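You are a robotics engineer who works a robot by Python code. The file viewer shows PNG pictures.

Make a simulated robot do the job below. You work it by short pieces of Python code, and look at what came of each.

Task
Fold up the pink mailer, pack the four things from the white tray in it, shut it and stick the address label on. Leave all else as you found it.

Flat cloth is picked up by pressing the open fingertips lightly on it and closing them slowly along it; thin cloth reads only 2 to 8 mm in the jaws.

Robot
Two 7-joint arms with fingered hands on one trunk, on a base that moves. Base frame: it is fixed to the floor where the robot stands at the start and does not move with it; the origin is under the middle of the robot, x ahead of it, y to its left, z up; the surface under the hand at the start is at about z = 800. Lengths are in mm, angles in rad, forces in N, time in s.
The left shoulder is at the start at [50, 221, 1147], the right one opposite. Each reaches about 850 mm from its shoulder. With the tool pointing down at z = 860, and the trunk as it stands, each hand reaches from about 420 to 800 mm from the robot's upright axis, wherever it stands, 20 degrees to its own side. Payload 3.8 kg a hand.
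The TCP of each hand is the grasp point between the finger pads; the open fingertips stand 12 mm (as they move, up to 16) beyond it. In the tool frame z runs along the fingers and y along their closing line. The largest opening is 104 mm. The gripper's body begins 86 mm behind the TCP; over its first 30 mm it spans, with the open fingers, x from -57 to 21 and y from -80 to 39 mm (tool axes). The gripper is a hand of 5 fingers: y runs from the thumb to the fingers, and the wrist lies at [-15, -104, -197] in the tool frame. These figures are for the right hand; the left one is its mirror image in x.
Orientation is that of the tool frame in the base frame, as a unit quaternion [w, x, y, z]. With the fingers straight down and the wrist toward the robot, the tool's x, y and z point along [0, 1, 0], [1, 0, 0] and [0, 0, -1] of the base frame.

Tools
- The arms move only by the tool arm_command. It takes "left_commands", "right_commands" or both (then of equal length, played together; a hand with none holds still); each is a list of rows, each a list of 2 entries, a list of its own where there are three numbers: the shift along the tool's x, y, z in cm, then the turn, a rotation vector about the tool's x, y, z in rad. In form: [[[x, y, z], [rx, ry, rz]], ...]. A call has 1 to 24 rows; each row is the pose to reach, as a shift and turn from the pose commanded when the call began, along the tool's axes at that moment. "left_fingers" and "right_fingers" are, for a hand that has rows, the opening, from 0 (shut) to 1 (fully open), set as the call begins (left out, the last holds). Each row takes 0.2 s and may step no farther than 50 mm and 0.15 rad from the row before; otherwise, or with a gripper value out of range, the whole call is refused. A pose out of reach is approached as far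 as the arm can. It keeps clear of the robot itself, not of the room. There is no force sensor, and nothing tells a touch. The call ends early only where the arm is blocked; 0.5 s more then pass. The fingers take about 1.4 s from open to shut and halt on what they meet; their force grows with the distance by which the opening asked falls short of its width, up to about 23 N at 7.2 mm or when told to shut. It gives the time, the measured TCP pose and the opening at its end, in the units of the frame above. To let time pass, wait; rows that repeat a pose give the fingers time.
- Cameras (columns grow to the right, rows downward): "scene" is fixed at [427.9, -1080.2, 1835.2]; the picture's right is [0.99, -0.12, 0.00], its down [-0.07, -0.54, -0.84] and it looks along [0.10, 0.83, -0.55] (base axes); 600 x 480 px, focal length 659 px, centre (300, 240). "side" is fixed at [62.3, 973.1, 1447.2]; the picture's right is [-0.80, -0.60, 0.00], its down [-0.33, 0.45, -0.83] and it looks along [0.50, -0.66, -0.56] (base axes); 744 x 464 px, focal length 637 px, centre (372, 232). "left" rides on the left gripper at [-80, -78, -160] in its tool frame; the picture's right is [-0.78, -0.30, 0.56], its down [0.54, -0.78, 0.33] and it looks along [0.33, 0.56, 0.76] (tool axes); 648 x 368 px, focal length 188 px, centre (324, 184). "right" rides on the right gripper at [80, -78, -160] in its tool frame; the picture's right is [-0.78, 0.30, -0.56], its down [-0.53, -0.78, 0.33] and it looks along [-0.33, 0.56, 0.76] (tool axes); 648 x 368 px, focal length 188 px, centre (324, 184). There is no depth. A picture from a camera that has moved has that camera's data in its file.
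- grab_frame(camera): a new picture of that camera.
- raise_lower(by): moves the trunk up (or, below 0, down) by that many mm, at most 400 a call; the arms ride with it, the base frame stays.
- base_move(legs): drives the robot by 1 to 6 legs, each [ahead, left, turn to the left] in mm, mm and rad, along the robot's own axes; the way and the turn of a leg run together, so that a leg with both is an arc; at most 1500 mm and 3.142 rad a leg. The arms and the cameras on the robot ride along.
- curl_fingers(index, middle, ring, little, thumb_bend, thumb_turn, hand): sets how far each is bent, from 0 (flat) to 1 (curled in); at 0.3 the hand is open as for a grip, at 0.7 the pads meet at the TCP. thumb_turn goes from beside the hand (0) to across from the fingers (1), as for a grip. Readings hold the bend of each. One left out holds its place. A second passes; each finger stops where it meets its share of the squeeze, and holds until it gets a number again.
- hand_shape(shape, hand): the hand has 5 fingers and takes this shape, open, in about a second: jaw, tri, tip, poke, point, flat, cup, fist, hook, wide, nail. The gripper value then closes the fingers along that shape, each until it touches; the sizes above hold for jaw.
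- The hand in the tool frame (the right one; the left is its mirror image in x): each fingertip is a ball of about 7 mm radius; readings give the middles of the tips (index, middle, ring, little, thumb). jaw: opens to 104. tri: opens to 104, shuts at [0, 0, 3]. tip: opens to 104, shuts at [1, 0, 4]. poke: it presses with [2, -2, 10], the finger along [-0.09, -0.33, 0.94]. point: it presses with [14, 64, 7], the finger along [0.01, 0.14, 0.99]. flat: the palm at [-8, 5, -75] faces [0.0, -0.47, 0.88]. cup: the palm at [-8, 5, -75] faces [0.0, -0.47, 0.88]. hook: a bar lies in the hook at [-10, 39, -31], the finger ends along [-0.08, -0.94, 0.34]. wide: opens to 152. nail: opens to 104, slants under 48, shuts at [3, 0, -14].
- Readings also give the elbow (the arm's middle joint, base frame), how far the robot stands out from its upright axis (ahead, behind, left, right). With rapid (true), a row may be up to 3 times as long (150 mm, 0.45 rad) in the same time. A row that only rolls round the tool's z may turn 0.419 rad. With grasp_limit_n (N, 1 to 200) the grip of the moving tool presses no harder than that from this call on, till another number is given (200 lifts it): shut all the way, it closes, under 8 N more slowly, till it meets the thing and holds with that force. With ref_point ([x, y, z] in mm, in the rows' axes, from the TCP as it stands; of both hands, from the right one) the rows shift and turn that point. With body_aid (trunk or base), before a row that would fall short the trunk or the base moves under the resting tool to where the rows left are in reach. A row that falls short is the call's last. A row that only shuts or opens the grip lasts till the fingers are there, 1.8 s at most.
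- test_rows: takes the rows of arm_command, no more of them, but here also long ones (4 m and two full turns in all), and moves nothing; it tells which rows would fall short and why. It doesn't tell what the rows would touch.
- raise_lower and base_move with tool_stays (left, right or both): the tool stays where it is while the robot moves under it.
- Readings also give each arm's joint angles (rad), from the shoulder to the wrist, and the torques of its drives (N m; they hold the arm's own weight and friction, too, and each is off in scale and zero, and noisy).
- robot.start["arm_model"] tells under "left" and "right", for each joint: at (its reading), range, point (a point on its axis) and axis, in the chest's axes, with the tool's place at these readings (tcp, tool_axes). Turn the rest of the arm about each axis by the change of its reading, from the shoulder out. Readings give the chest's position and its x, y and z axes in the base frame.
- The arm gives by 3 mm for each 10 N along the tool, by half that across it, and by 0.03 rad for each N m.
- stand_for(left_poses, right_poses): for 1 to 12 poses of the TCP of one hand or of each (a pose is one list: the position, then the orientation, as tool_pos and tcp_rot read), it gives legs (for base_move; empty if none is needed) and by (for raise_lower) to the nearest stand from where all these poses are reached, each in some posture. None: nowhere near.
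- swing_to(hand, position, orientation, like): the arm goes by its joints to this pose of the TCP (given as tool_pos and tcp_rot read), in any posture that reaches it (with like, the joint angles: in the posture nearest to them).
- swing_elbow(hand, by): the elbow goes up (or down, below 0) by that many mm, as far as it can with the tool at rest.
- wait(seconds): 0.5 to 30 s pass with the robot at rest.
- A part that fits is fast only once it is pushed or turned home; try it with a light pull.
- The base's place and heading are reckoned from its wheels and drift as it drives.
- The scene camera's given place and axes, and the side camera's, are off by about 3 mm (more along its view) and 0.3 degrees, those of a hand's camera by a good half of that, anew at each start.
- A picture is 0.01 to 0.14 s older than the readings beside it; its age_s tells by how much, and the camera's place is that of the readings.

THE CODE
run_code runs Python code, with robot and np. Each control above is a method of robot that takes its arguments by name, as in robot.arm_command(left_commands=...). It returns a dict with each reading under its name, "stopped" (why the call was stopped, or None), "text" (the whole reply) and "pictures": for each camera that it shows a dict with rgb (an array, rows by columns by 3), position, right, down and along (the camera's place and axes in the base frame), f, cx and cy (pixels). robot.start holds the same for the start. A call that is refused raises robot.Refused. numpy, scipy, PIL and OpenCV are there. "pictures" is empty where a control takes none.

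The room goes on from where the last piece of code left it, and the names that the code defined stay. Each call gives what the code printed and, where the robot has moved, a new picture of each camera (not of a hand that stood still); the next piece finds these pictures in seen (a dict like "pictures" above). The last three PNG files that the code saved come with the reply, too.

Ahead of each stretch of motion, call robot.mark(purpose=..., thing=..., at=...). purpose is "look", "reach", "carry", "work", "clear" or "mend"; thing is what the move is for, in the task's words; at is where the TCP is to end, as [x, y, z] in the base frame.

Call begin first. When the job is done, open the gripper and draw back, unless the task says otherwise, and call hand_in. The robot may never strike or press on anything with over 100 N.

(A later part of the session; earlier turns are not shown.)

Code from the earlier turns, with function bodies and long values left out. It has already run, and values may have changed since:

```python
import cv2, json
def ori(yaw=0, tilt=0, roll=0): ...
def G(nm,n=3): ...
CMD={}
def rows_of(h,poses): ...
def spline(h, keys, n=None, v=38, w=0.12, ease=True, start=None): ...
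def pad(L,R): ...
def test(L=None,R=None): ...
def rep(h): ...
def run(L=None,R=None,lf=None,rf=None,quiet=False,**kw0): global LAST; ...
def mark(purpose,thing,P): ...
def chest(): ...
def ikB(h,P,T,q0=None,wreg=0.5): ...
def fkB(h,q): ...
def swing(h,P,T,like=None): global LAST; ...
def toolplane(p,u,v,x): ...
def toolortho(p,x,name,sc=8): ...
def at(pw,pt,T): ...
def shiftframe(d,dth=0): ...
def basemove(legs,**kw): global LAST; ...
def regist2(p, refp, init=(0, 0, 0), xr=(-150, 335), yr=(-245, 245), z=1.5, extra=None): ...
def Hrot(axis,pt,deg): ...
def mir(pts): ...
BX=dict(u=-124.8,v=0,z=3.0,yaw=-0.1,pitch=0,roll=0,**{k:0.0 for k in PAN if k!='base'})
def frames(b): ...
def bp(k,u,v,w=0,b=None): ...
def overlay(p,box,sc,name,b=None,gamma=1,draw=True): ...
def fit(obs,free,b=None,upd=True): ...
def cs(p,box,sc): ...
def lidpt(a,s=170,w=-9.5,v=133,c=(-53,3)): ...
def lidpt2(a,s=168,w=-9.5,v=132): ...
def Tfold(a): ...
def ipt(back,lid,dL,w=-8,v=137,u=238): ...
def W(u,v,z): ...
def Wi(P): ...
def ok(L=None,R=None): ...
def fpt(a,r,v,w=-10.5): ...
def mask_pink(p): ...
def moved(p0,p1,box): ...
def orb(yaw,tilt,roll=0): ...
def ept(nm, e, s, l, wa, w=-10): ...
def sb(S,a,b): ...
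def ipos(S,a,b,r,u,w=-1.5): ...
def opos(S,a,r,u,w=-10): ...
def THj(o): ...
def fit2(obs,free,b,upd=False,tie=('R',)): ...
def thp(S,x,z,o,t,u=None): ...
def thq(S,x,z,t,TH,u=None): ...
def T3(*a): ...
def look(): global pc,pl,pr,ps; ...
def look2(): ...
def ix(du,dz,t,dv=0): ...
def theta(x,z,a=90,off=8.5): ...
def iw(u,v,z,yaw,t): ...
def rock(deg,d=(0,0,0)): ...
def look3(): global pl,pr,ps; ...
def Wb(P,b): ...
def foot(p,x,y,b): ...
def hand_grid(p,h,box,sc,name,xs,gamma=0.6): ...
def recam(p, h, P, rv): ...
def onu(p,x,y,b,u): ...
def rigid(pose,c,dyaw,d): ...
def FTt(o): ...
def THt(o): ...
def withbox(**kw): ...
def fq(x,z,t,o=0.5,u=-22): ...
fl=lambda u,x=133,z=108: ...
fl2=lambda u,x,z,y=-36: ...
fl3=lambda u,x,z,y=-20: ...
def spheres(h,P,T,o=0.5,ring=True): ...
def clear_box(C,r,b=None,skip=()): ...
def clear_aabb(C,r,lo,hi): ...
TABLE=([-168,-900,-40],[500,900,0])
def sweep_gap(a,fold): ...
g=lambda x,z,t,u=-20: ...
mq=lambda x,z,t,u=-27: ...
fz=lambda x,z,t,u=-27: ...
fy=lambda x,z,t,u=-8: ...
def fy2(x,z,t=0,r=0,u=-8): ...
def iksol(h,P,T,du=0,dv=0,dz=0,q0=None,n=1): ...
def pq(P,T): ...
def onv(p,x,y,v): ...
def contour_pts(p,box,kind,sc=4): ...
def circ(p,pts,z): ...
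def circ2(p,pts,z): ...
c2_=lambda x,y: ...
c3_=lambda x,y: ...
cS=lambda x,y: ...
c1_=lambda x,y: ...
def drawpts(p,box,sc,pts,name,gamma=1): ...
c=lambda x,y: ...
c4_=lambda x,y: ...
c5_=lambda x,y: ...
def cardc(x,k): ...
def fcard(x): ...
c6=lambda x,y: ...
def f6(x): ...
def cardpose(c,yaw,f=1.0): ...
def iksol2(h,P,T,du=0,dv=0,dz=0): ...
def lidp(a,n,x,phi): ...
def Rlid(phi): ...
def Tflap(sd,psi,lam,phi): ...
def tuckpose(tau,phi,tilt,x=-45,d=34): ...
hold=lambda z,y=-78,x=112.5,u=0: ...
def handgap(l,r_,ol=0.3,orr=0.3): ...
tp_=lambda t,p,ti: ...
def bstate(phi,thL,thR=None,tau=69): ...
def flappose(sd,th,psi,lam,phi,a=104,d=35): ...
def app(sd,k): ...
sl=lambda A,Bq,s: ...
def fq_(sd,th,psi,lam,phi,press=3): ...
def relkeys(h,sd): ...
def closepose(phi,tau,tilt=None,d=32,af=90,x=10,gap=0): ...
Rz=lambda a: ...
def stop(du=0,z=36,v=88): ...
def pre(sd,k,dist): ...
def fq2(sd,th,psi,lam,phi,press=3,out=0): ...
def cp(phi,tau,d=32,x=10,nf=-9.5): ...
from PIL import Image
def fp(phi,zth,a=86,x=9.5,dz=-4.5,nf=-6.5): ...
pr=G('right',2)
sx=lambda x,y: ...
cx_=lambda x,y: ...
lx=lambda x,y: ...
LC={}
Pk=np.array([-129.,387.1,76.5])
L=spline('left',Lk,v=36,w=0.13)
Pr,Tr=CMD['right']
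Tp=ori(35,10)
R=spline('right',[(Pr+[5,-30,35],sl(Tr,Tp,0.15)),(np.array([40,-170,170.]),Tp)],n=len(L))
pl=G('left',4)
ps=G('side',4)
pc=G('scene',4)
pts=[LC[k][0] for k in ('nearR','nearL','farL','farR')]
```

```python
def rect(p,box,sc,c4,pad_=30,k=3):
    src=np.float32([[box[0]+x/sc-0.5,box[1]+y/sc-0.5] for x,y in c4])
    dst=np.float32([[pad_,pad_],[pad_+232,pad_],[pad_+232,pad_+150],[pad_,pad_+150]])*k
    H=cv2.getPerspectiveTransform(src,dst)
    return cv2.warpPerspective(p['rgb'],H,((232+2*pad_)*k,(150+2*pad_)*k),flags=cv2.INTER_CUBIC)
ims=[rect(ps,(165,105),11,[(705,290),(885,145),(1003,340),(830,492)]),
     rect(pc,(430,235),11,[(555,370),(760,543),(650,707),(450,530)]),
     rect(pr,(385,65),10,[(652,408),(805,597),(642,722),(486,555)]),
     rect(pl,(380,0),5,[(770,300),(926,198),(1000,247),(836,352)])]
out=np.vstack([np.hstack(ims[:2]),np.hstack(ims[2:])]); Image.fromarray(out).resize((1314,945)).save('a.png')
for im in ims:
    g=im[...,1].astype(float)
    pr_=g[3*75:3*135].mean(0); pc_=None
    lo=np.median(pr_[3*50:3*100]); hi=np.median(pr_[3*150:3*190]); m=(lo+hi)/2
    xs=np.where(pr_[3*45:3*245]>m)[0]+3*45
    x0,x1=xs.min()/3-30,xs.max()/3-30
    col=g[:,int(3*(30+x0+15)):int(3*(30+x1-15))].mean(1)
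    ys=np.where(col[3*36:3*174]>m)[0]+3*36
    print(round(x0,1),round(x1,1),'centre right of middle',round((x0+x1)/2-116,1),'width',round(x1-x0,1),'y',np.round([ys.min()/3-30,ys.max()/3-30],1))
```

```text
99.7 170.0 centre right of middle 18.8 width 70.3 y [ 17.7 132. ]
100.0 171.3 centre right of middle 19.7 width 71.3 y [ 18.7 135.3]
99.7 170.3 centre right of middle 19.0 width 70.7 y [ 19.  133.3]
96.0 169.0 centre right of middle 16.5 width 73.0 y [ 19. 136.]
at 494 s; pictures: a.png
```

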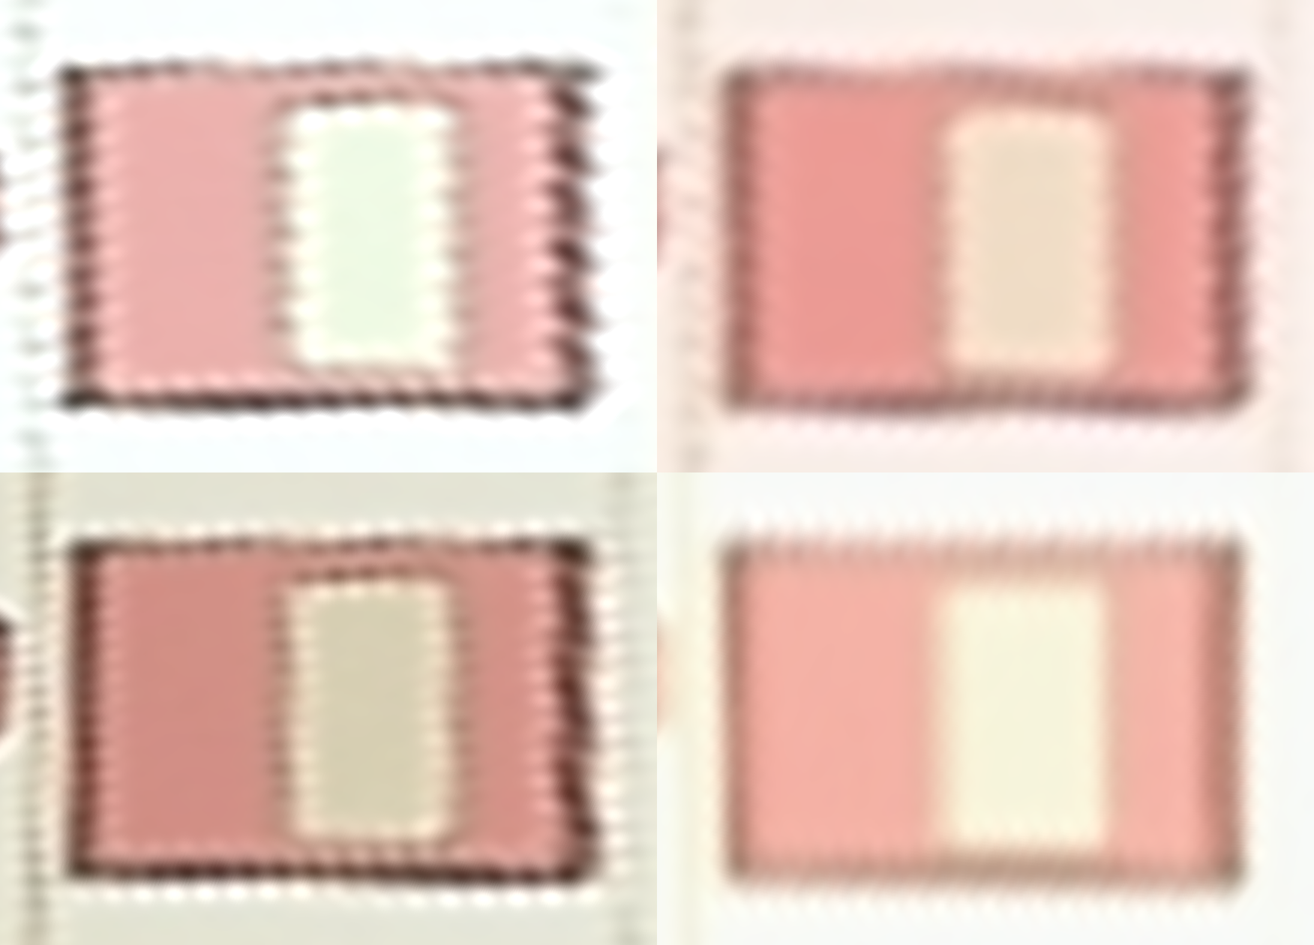

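```python
LY=3.9
dL=np.array([np.cos(np.radians(LY)),np.sin(np.radians(LY)),0])
E0=np.array([-141.7,386.3,76.0])
Pk=E0+13*dL
Tk=ori(LY,82)
Lk=[(np.array([-172,368,125.]),ori(2.5,62)),(Pk-45*dL+[0,0,6],ori(LY,80)),(Pk-28*dL+[0,0,1],Tk)]
L=spline('left',Lk,v=30,w=0.11)
for P,T in L+[(Pk,Tk)]:
    C,r=spheres('left',P,T,0.42)
    print(np.round(P),clear_aabb(C,r,[-146,345,75],[-25,432,77]),clear_aabb(C,r,[-118,325,0],[10,450,75]),clear_aabb(C,r,*TABLE))
print(ok(L+[(Pk,Tk)]))
```

```text
[-147.  340.  166.] (60.5, 15) (74.3, 15) (134.6, 15)
[-161.  353.  148.] (47.9, 15) (68.5, 15) (115.8, 15)
[-171.  364.  132.] (39.4, 15) (64.6, 15) (98.8, 15)
[-173.  372.  117.] (31.0, 15) (58.7, 15) (82.2, 15)
[-173.  378.  101.] (27.2, 15) (55.1, 15) (65.9, 15)
[-174.  382.   88.] (28.5, 15) (52.4, 0) (51.7, 15)
[-170.  385.   80.] (26.6, 0) (46.4, 0) (42.4, 16)
[-157.  385.   77.] (20.6, 0) (32.8, 15) (33.9, 16)
[-129.  387.   76.] (18.6, 22) (4.9, 15) (27.2, 17)
True
at 494 s; pictures: scene, side
```

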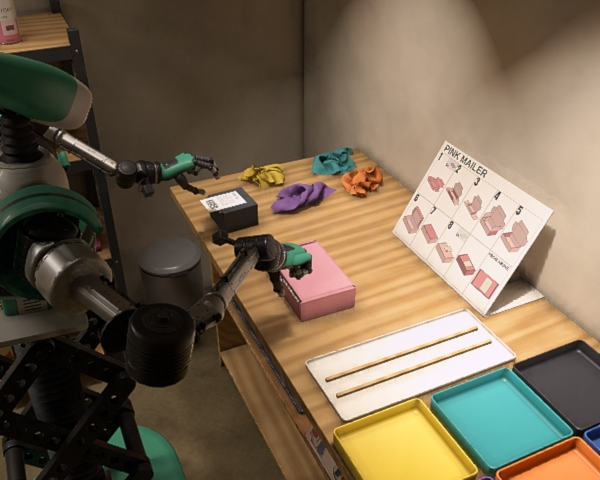

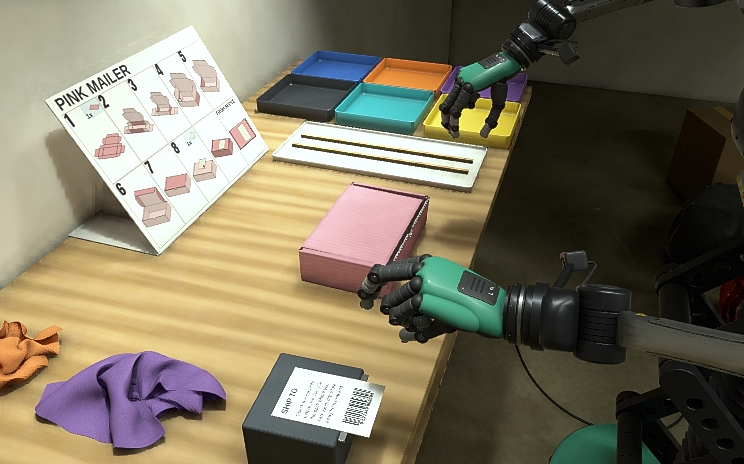

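```python
L=spline('left',Lk+[(Pk,Tk)],v=26,w=0.11)
mark('reach','address label',Pk)
run(L,lf=0.28)
pl=G('left',3)
drawpts(pl,(270,130,450,290),6,pts,'a.png',0.8)
ps=G('side',2); overlay(ps,(260,335,460,464),6,'b.png',draw=False)
```

```text
EXTRA ["left joints allow a turn about the tool's z of: [2.269, -0.349]"]
left P [-128.9  389.9   73.7] err [-0.2  2.7 -2.3] rot [-0.004  0.003 -0.002] w 28.1 elbow [-463.  460.  296.]
   q [0.873, 1.049, -1.981, 1.393, -1.339, -1.709, 2.817] tau [9.91, 6.32, 2.92, 1.09, -0.64, -0.54, 0.11]
   tips tool [[-8.8, 20.8, 3.1], [9.1, 21.3, 4.0], [24.9, -6.8, -55.0], [37.1, -7.5, -60.8], [0.7, -22.2, 2.8]]
   index [-122.3  381.6   93.9] thumb [-129.3  390.5   51.3]
at 496 s; pictures: scene, left, side, a.png, b.png
```

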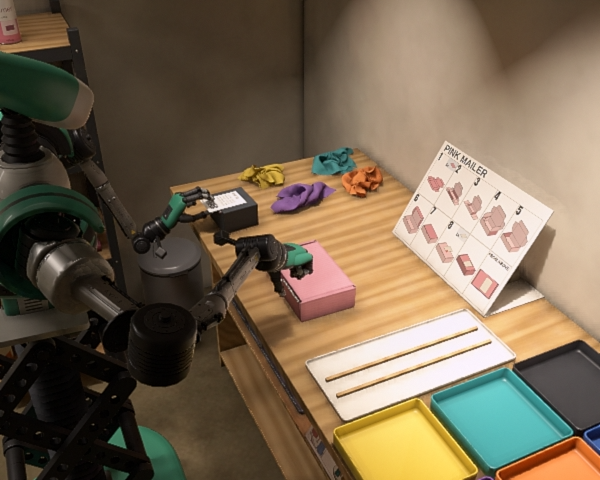

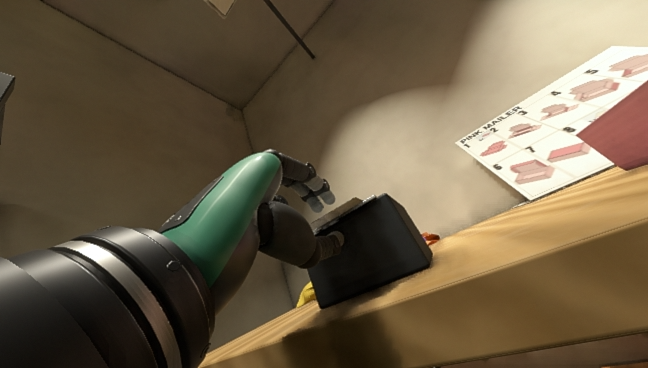

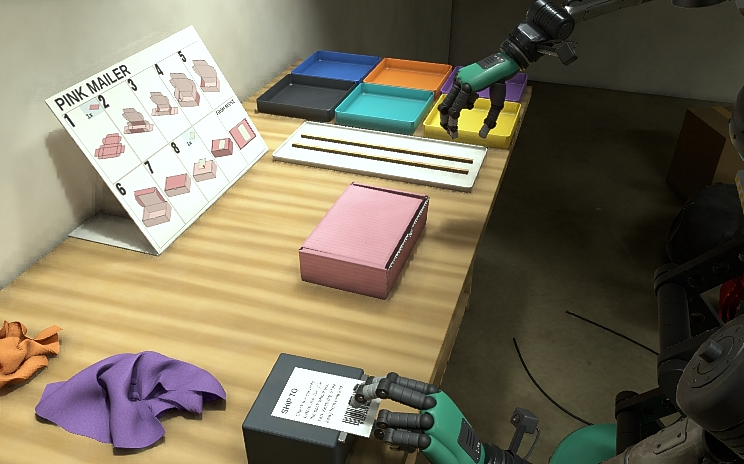

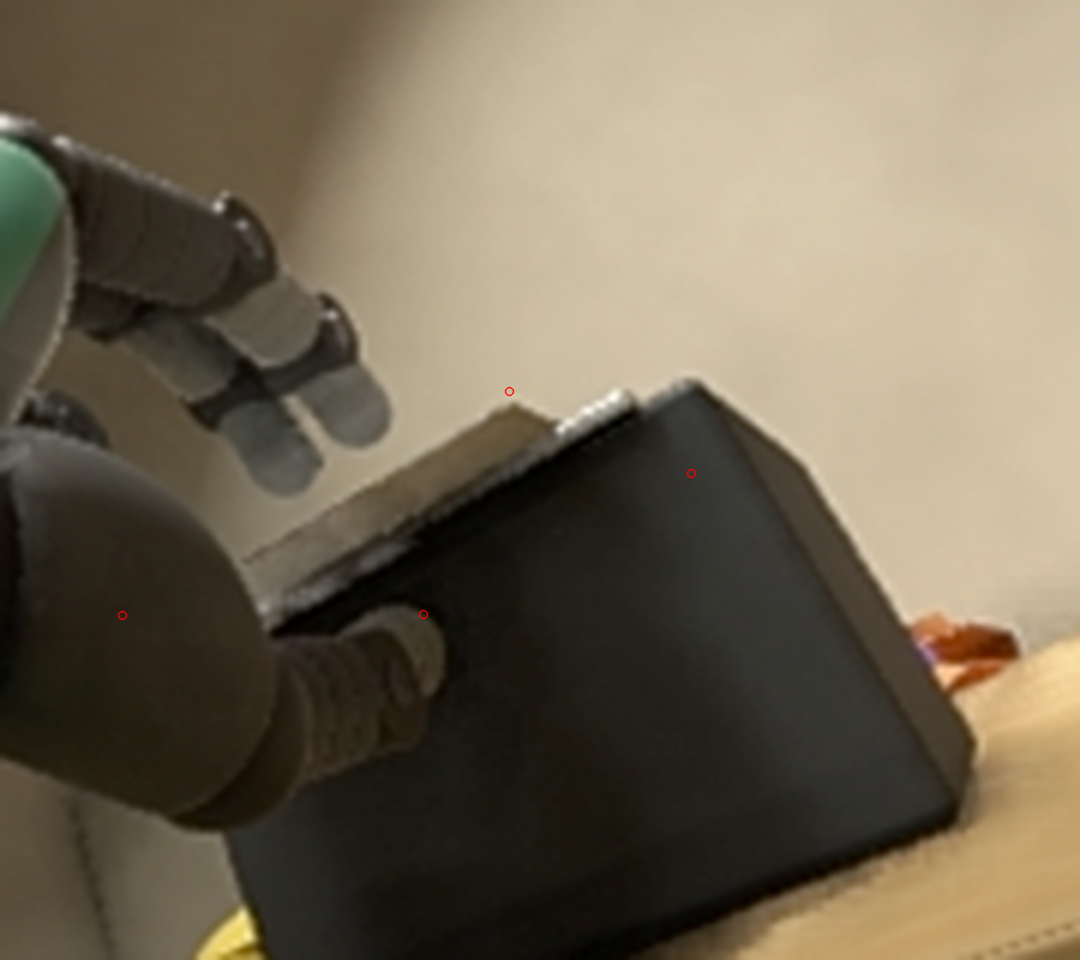

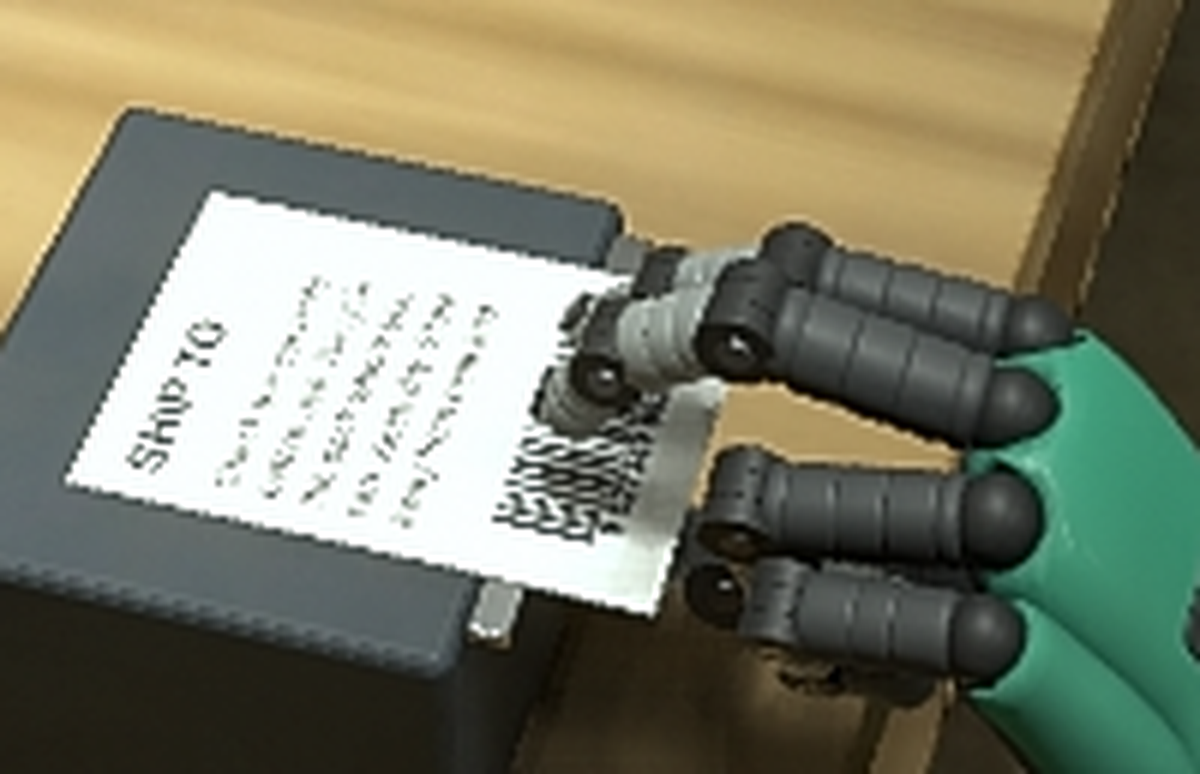

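```python
run([CMD['left']]*2,lf=0,grasp_limit_n=10)
pl=G('left',3)
overlay(pl,(270,130,450,290),6,'a.png',draw=False,gamma=0.8)
ps=G('side',2); overlay(ps,(260,335,460,464),6,'b.png',draw=False)
```

```text
EXTRA ["left joints allow a turn about the tool's z of: [2.269, -0.349]"]
left P [-128.7  389.8   73.7] err [ 0.   2.7 -2.3] rot [-0.004 -0.001 -0.003] w 0.0 elbow [-463.  460.  296.]
   q [0.873, 1.047, -1.981, 1.391, -1.339, -1.709, 2.817] tau [8.91, 4.77, 2.61, -0.08, -0.47, -0.45, 0.15]
   tips tool [[-8.7, 5.3, 2.9], [8.4, 5.8, 3.7], [25.4, -7.2, -58.6], [35.4, -8.0, -65.7], [0.4, -5.5, 2.8]]
   index [-124.6  381.4   78.6] thumb [-126.7  390.4   67.9]
at 498 s; pictures: scene, left, side, a.png, b.png
```

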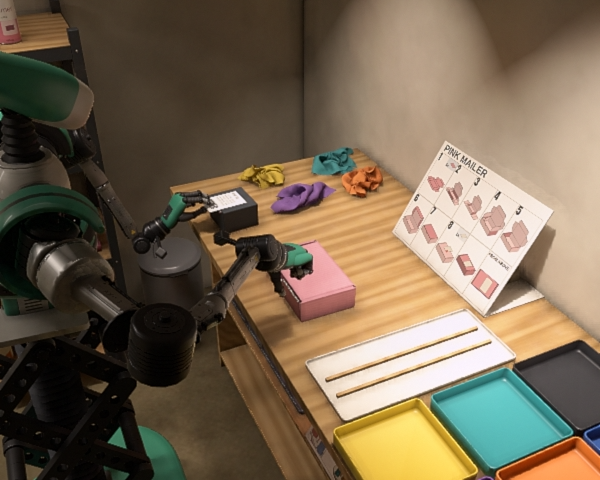

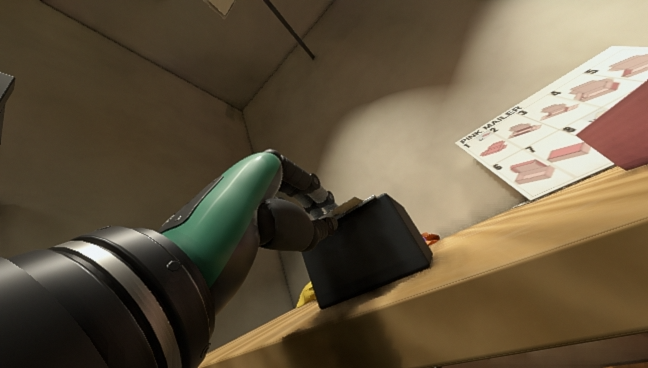

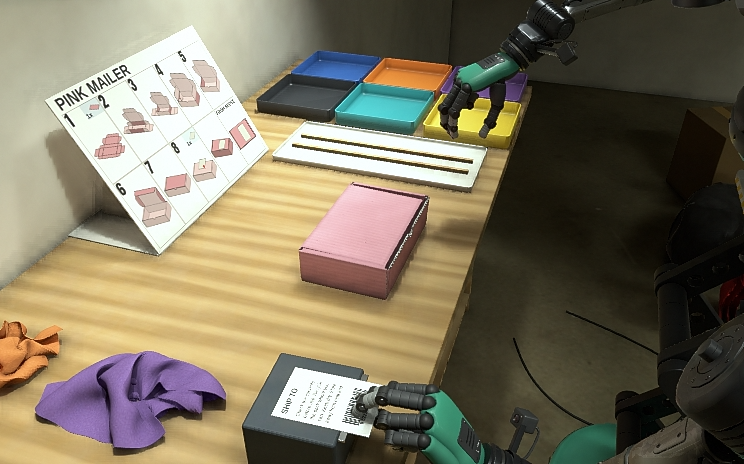

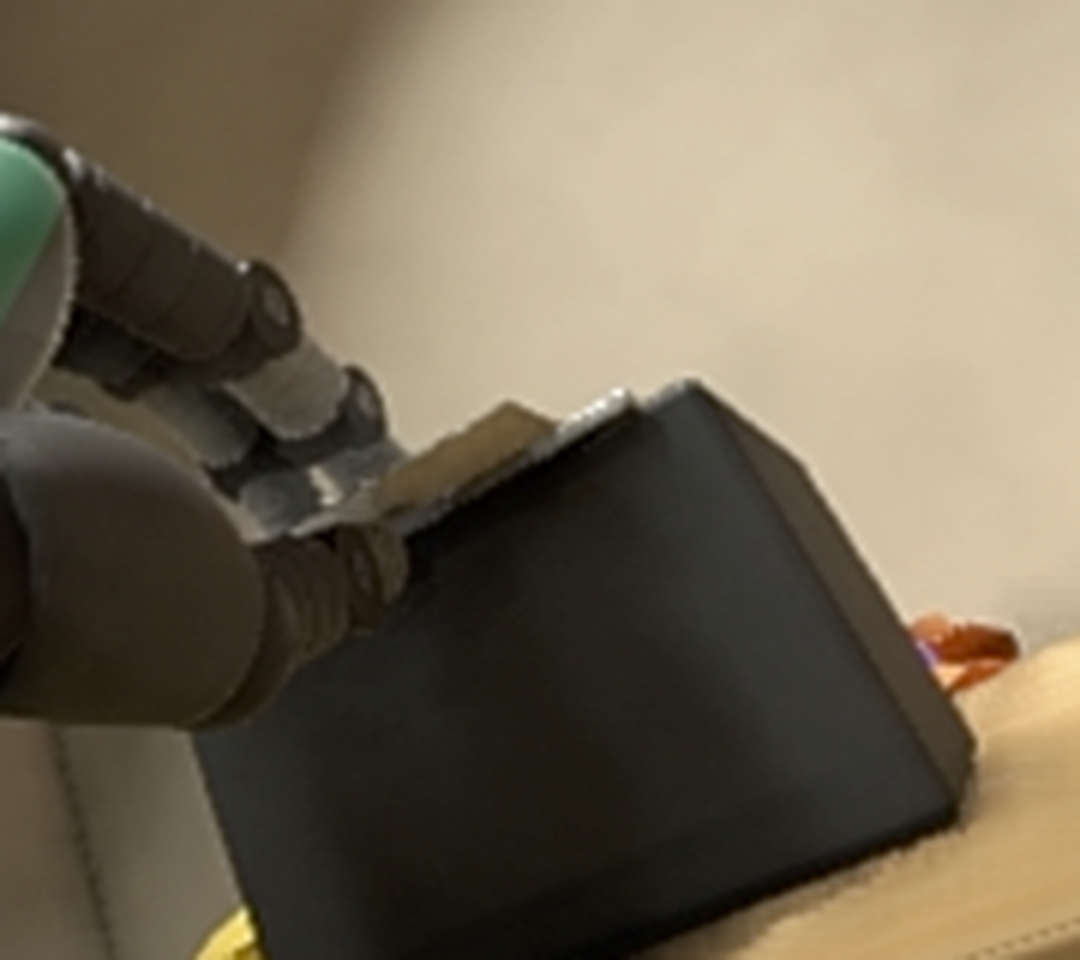

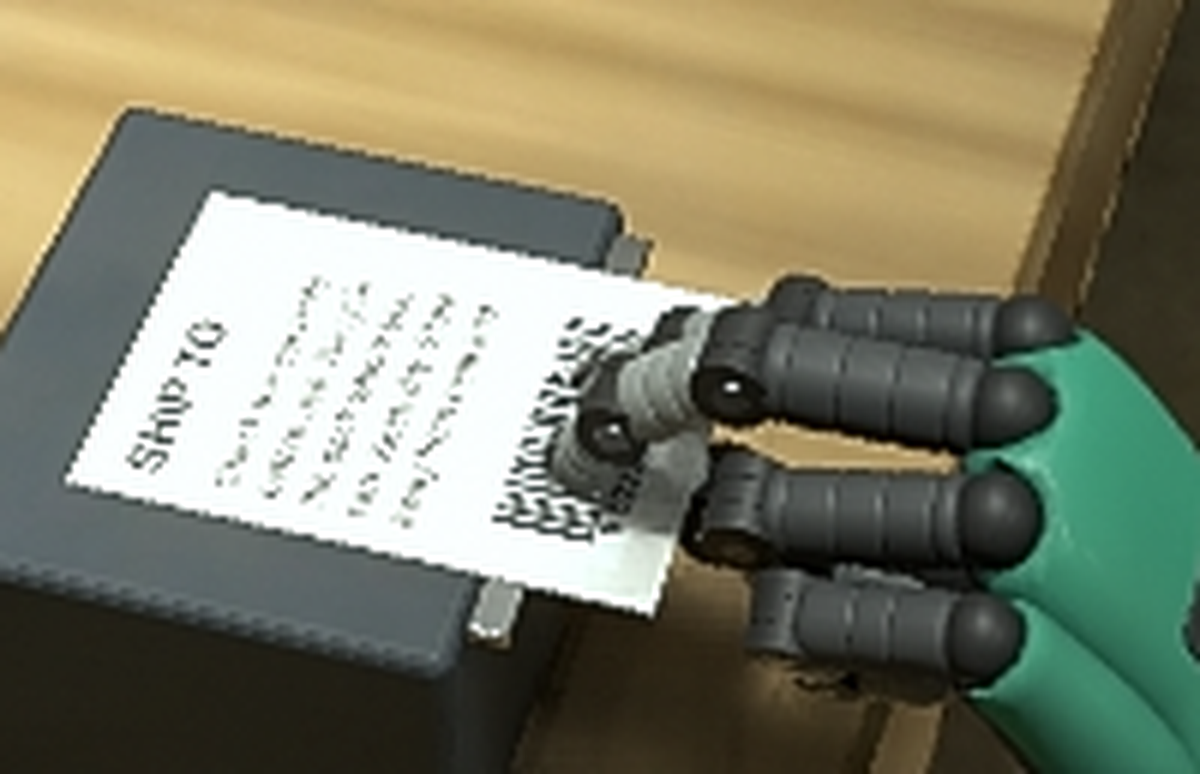

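```python
P0,T0=CMD['left']
mark('carry','address label',W(-40,-19.5,100))
L=spline('left',[(P0+[-1,0,14],T0),(P0+[-2,-2,34],T0)],v=7)
print(len(L))
run(L)
pl=G('left',3)
overlay(pl,(270,130,450,290),6,'a.png',draw=False,gamma=0.8)
ps=G('side',2); overlay(ps,(240,320,460,464),5,'b.png',draw=False)
pc=G('scene',2); overlay(pc,(165,165,275,245),9,'c.png',draw=False)
```

```text
7
EXTRA ["left joints allow a turn about the tool's z of: [2.269, -0.349]"]
left P [-131.1  385.9  108.2] err [-0.4  0.7 -1.8] rot [-0.004  0.005  0.   ] w 0.0 elbow [-477.  473.  319.]
   q [0.923, 1.155, -1.969, 1.55, -1.372, -1.663, 2.758] tau [9.0, 5.8, 2.98, 0.65, -0.66, -0.58, 0.11]
   tips tool [[-8.2, 3.6, 3.6], [8.9, 2.5, 2.6], [24.8, -3.5, -65.7], [37.1, -4.8, -70.5], [-1.0, -7.8, 4.4]]
   index [-126.5  378.   111.3] thumb [-127.9  385.1   99.9]
at 500 s; pictures: scene, left, side, a.png, b.png, c.png
```

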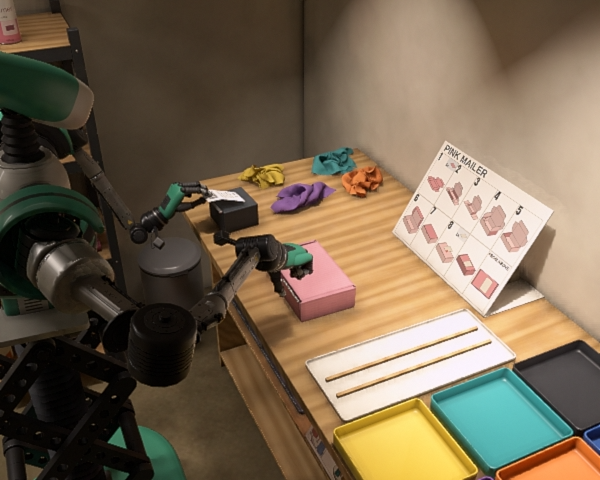

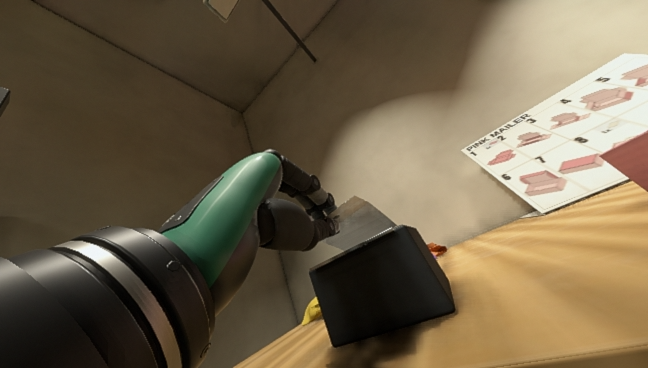

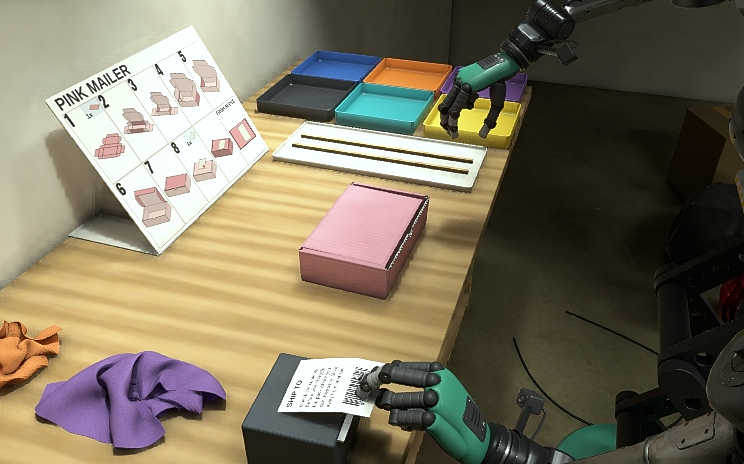

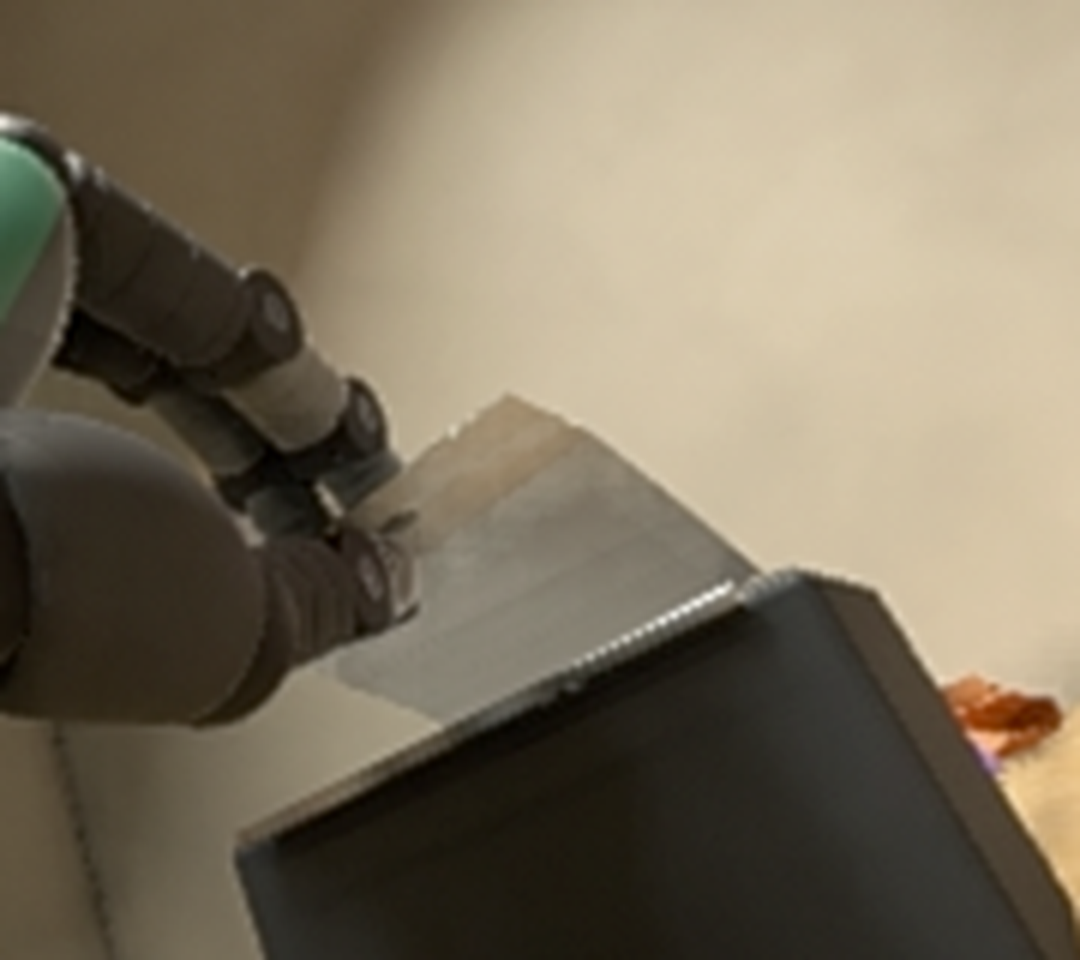

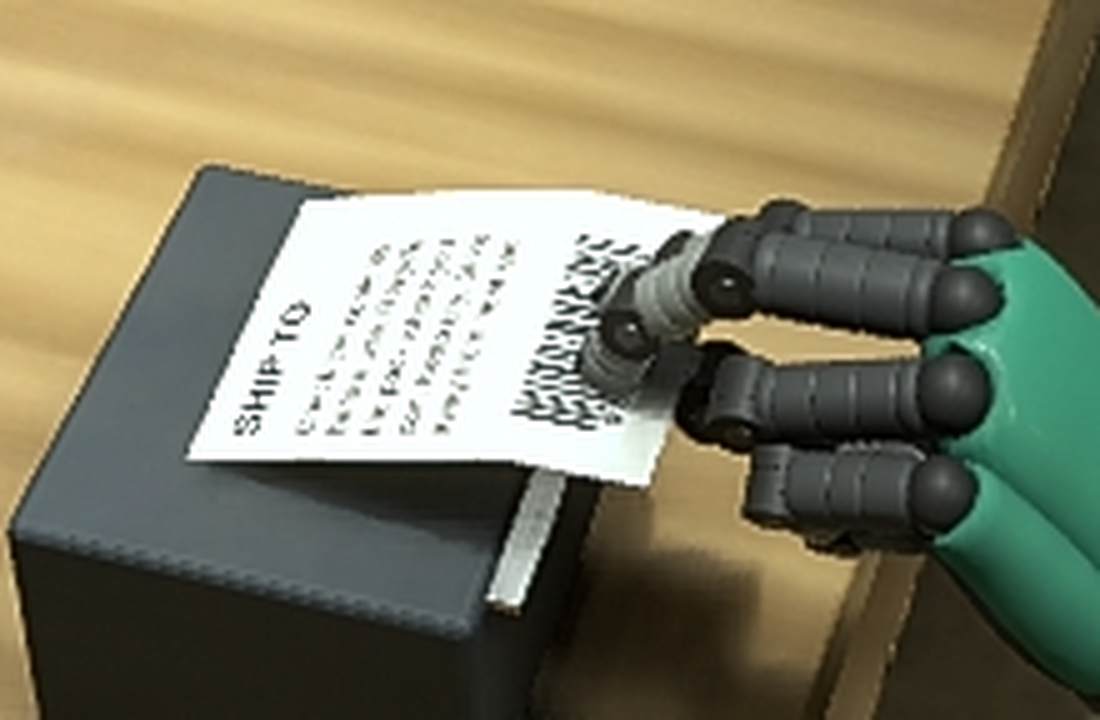

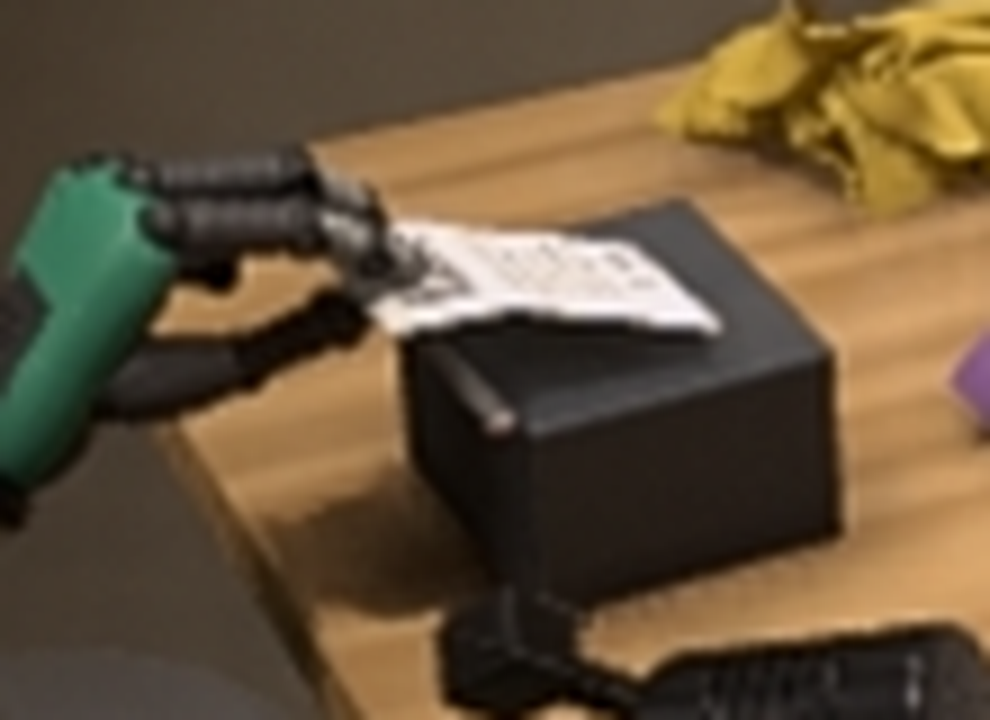

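```python
P0,T0=CMD['left']
Ph=W(-34,-18,168); Th=orb(0,66)
Lk=[(P0+[2,-6,45],sl(T0,Th,0.12)),(np.array([-105,290,180.]),sl(T0,Th,0.45)),(np.array([-50,90,178.]),sl(T0,Th,0.9)),(Ph,Th)]
L=spline('left',Lk,v=26,w=0.1)
Prs=W(62,-130,150); Trs=orb(80,8)
R=spline('right',[(np.array([-10,-165,168.]),orb(58,9)),(Prs,Trs)],n=14)
Lp,Rp=pad(L,R)
print(len(L),len(R),ok(L,R))
print([handgap(l,r) for l,r in zip(Lp,Rp)])
print(ok(L+[(W(-39,-19.5,125),orb(0,64)),(W(-39,-19.5,83),orb(0,60))], R+[(W(48,-40,110),orb(88,0)),(W(48,-19.5,72),orb(90,0))]))
```

```text
right hand would fall short: row 13, 14, 15, 16, 17, 18, 19, 20 (row 13: the arm is stretched; short by 11.0 mm and 0.052 rad; the last pose is in reach with the trunk moved by -100.0 mm; with body_aid the robot looks for a place from which the rows are in reach)
left fingertips at the last pose, as now bent (base frame): [[585.0, 230.0, 971.0], [579.0, 245.0, 969.0], [512.0, 241.0, 991.0], [504.0, 251.0, 992.0], [579.0, 236.0, 959.0]]
right fingertips at the last pose, as now bent (base frame): [[692.0, 187.0, 952.0], [709.0, 189.0, 952.0], [731.0, 148.0, 1006.0], [742.0, 148.0, 1013.0], [708.0, 130.0, 945.0]]
20 14 False
[465, 463, 459, 443, 422, 402, 387, 362, 336, 309, 281, 254, 227, 202, 179, 156, 133, 111, 95, 87]
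right hand would fall short: row 13, 14, 15, 16, 17, 18, 19, 20, 21, 22 (row 13: the arm is stretched; short by 11.0 mm and 0.052 rad; the last pose is in reach with the trunk moved by -250.0 mm; with body_aid the robot looks for a place from which the rows are in reach)
left fingertips at the last pose, as now bent (base frame): [[581.0, 227.0, 885.0], [574.0, 242.0, 884.0], [510.0, 239.0, 913.0], [503.0, 249.0, 914.0], [574.0, 232.0, 874.0]]
right fingertips at the last pose, as now bent (base frame): [[640.0, 284.0, 870.0], [656.0, 290.0, 870.0], [682.0, 261.0, 929.0], [693.0, 263.0, 936.0], [666.0, 231.0, 871.0]]
False
at 500 s; pictures: scene, side
```

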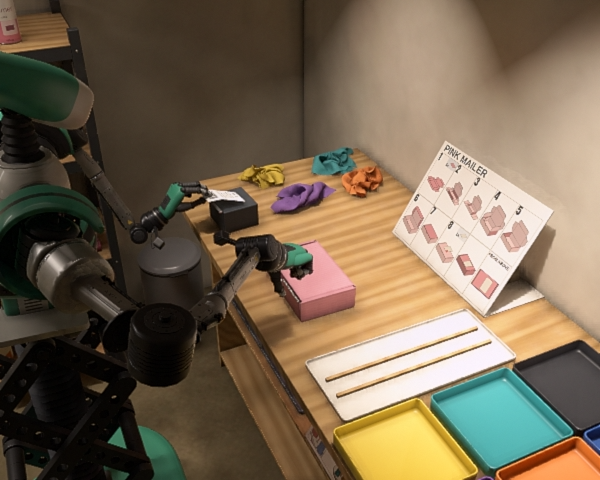

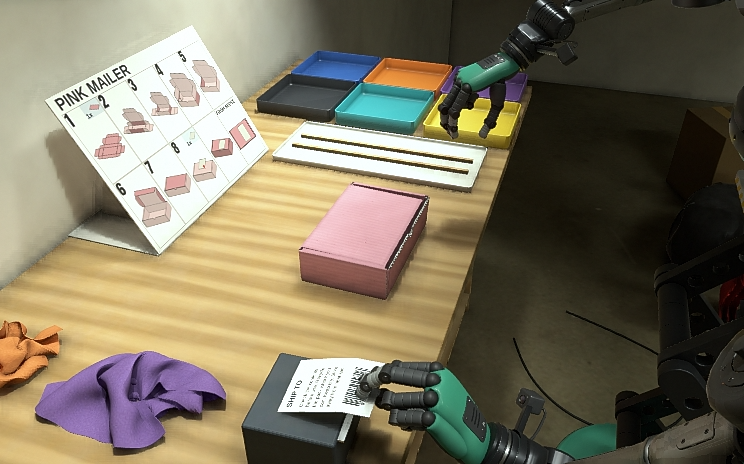

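```python
Lpl=(W(-39,-19.5,83),orb(0,60))
for yaw in (30,45,60,75,90):
    s=''
    for tilt,roll in [(0,0),(15,0),(30,0),(0,-15),(0,15),(15,-15),(30,-15)]:
        T=orb(yaw,tilt,roll); P=W(48,-19.5,72)
        q,e,m=iksol2('right',P,T)
        s+=f' | t{tilt} r{roll}: e{e:.0f} q4 {q[3]:.2f} g{handgap(Lpl,(P,T),0,0.3)}'
    print(yaw,s)
print(np.round(orb(90,0,-15),2))
```

```text
30  | t0 r0: e0 q4 0.85 g31 | t15 r0: e0 q4 1.13 g20 | t30 r0: e0 q4 1.23 g-6 | t0 r-15: e0 q4 0.95 g24 | t0 r15: e0 q4 0.63 g38 | t15 r-15: e0 q4 1.20 g8 | t30 r-15: e0 q4 1.29 g-29
45  | t0 r0: e0 q4 0.69 g39 | t15 r0: e0 q4 0.97 g28 | t30 r0: e0 q4 1.06 g16 | t0 r-15: e0 q4 0.95 g26 | t0 r15: e8 q4 0.19 g46 | t15 r-15: e0 q4 1.14 g5 | t30 r-15: e0 q4 1.18 g-12
60  | t0 r0: e1 q4 0.19 g49 | t15 r0: e0 q4 0.67 g43 | t30 r0: e0 q4 0.72 g45 | t0 r-15: e0 q4 0.87 g26 | t0 r15: e29 q4 0.19 g54 | t15 r-15: e0 q4 0.99 g20 | t30 r-15: e0 q4 0.96 g31
75  | t0 r0: e18 q4 0.19 g59 | t15 r0: e12 q4 0.19 g59 | t30 r0: e15 q4 0.19 g59 | t0 r-15: e0 q4 0.68 g34 | t0 r15: e50 q4 0.19 g62 | t15 r-15: e0 q4 0.70 g45 | t30 r-15: e0 q4 0.47 g43
90  | t0 r0: e36 q4 0.19 g60 | t15 r0: e38 q4 0.19 g59 | t30 r0: e46 q4 0.19 g58 | t0 r-15: e3 q4 0.19 g45 | t0 r15: e69 q4 0.19 g59 | t15 r-15: e11 q4 0.19 g43 | t30 r-15: e26 q4 0.19 g43
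[[-0.97 -0.    0.26]
 [-0.    1.    0.  ]
 [-0.26  0.   -0.97]]
at 500 s; pictures: none, as the robot has not moved
```

```python
Prs=W(45,-115,140); Trs=orb(45,4)
R=spline('right',[(np.array([-20,-150,165.]),orb(40,8)),(Prs,Trs)],n=16)
Lp,Rp=pad(L,R)
print(len(L),len(R),ok(L,R))
print([handgap(l,r) for l,r in zip(Lp,Rp)])
print(ok(Lp+[(W(-39,-19.5,125),orb(0,64)),(W(-39,-19.5,83),orb(0,60))], Rp+[(W(40,-40,110),orb(45,2)),(W(37,-19.5,70),orb(45,0))]))
for P,T in L: print(np.round(P),round(np.degrees(np.arctan2(np.hypot(T[0,2],T[1,2]),-T[2,2]))),end='; ')
```

```text
20 16 True
[464, 459, 446, 422, 394, 367, 345, 324, 303, 281, 260, 240, 220, 195, 169, 144, 122, 101, 86, 79]
True
[-131.  385.  125.] 81; [-129.  381.  150.] 80; [-127.  372.  162.] 79; [-121.  351.  171.] 78; [-114.  323.  177.] 76; [-107.  296.  180.] 75; [-100.  272.  180.] 74; [-94. 249. 180.] 73; [-87. 225. 180.] 72; [-80. 201. 180.] 72; [-73. 177. 179.] 71; [-66. 154. 179.] 70; [-60. 130. 179.] 69; [-54. 106. 178.] 68; [-48.  82. 178.] 67; [-43.  58. 176.] 67; [-37.  34. 174.] 67; [-32.  10. 171.] 66; [-29.  -9. 169.] 66; [-27. -19. 168.] 66;
at 500 s; pictures: scene, side
```

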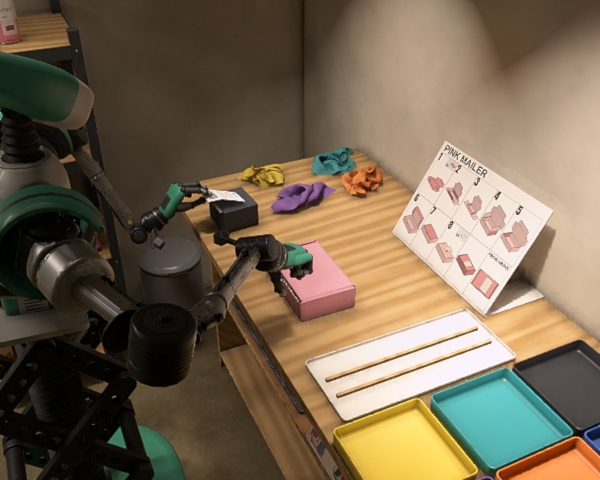

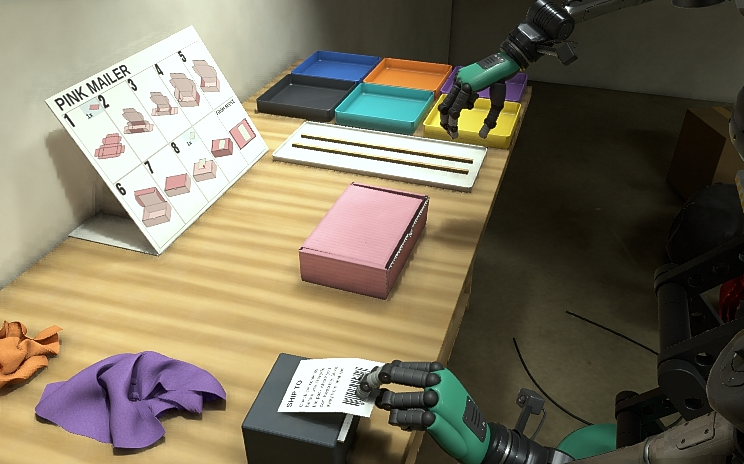

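```python
mark('carry','address label',Ph)
run(L,R,rf=0.3)
pl=G('left',3); pr=G('right',3); ps=G('side',3); pc=G('scene',3)
overlay(pl,(270,130,520,330),4.5,'a.png',draw=False,gamma=0.8)
overlay(ps,(280,130,470,310),6,'b.png',draw=False)
overlay(pr,(130,40,400,270),4.5,'c.png',draw=False)
```

```text
EXTRA ["left joints allow a turn about the tool's z of: [2.269, -2.094]", "right joints allow a turn about the tool's z of: [2.094, -0.524]"]
left P [-26.  -16.9 167. ] err [ 0.6  1.7 -1. ] rot [-0.002  0.005 -0.004] w 0.0 elbow [-342.  294.  268.]
   q [1.082, 0.354, -1.726, 1.58, -0.831, -1.442, 1.927] tau [15.15, -1.35, 4.57, 3.45, -1.64, -0.16, 0.16]
   tips tool [[-9.5, 2.9, 2.1], [8.8, -0.1, 2.5], [24.8, -3.5, -65.7], [37.1, -4.8, -70.5], [-2.2, -8.9, 3.8]]
   index [-22.9 -26.4 168.8] thumb [-26.2 -19.1 157.3]
right P [  51.5 -113.9  141.9] err [-1.2  1.4  1.9] rot [-0.001 -0.002 -0.001] w 30.6 elbow [-320. -347.  360.]
   q [1.375, 0.531, -1.382, 1.068, 1.583, -0.822, -0.367] tau [21.08, 1.48, 9.92, 1.74, 0.26, 0.75, 0.2]
   tips tool [[8.2, 23.0, 3.6], [-8.9, 22.8, 4.0], [-25.4, -6.9, -55.1], [-35.9, -8.2, -61.1], [0.5, -23.7, 3.7]]
   index [ 62.1 -91.7 139.9] thumb [  34.7 -130.2  136.5]
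at 504 s; pictures: scene, right, left, side, a.png, b.png, c.png
```

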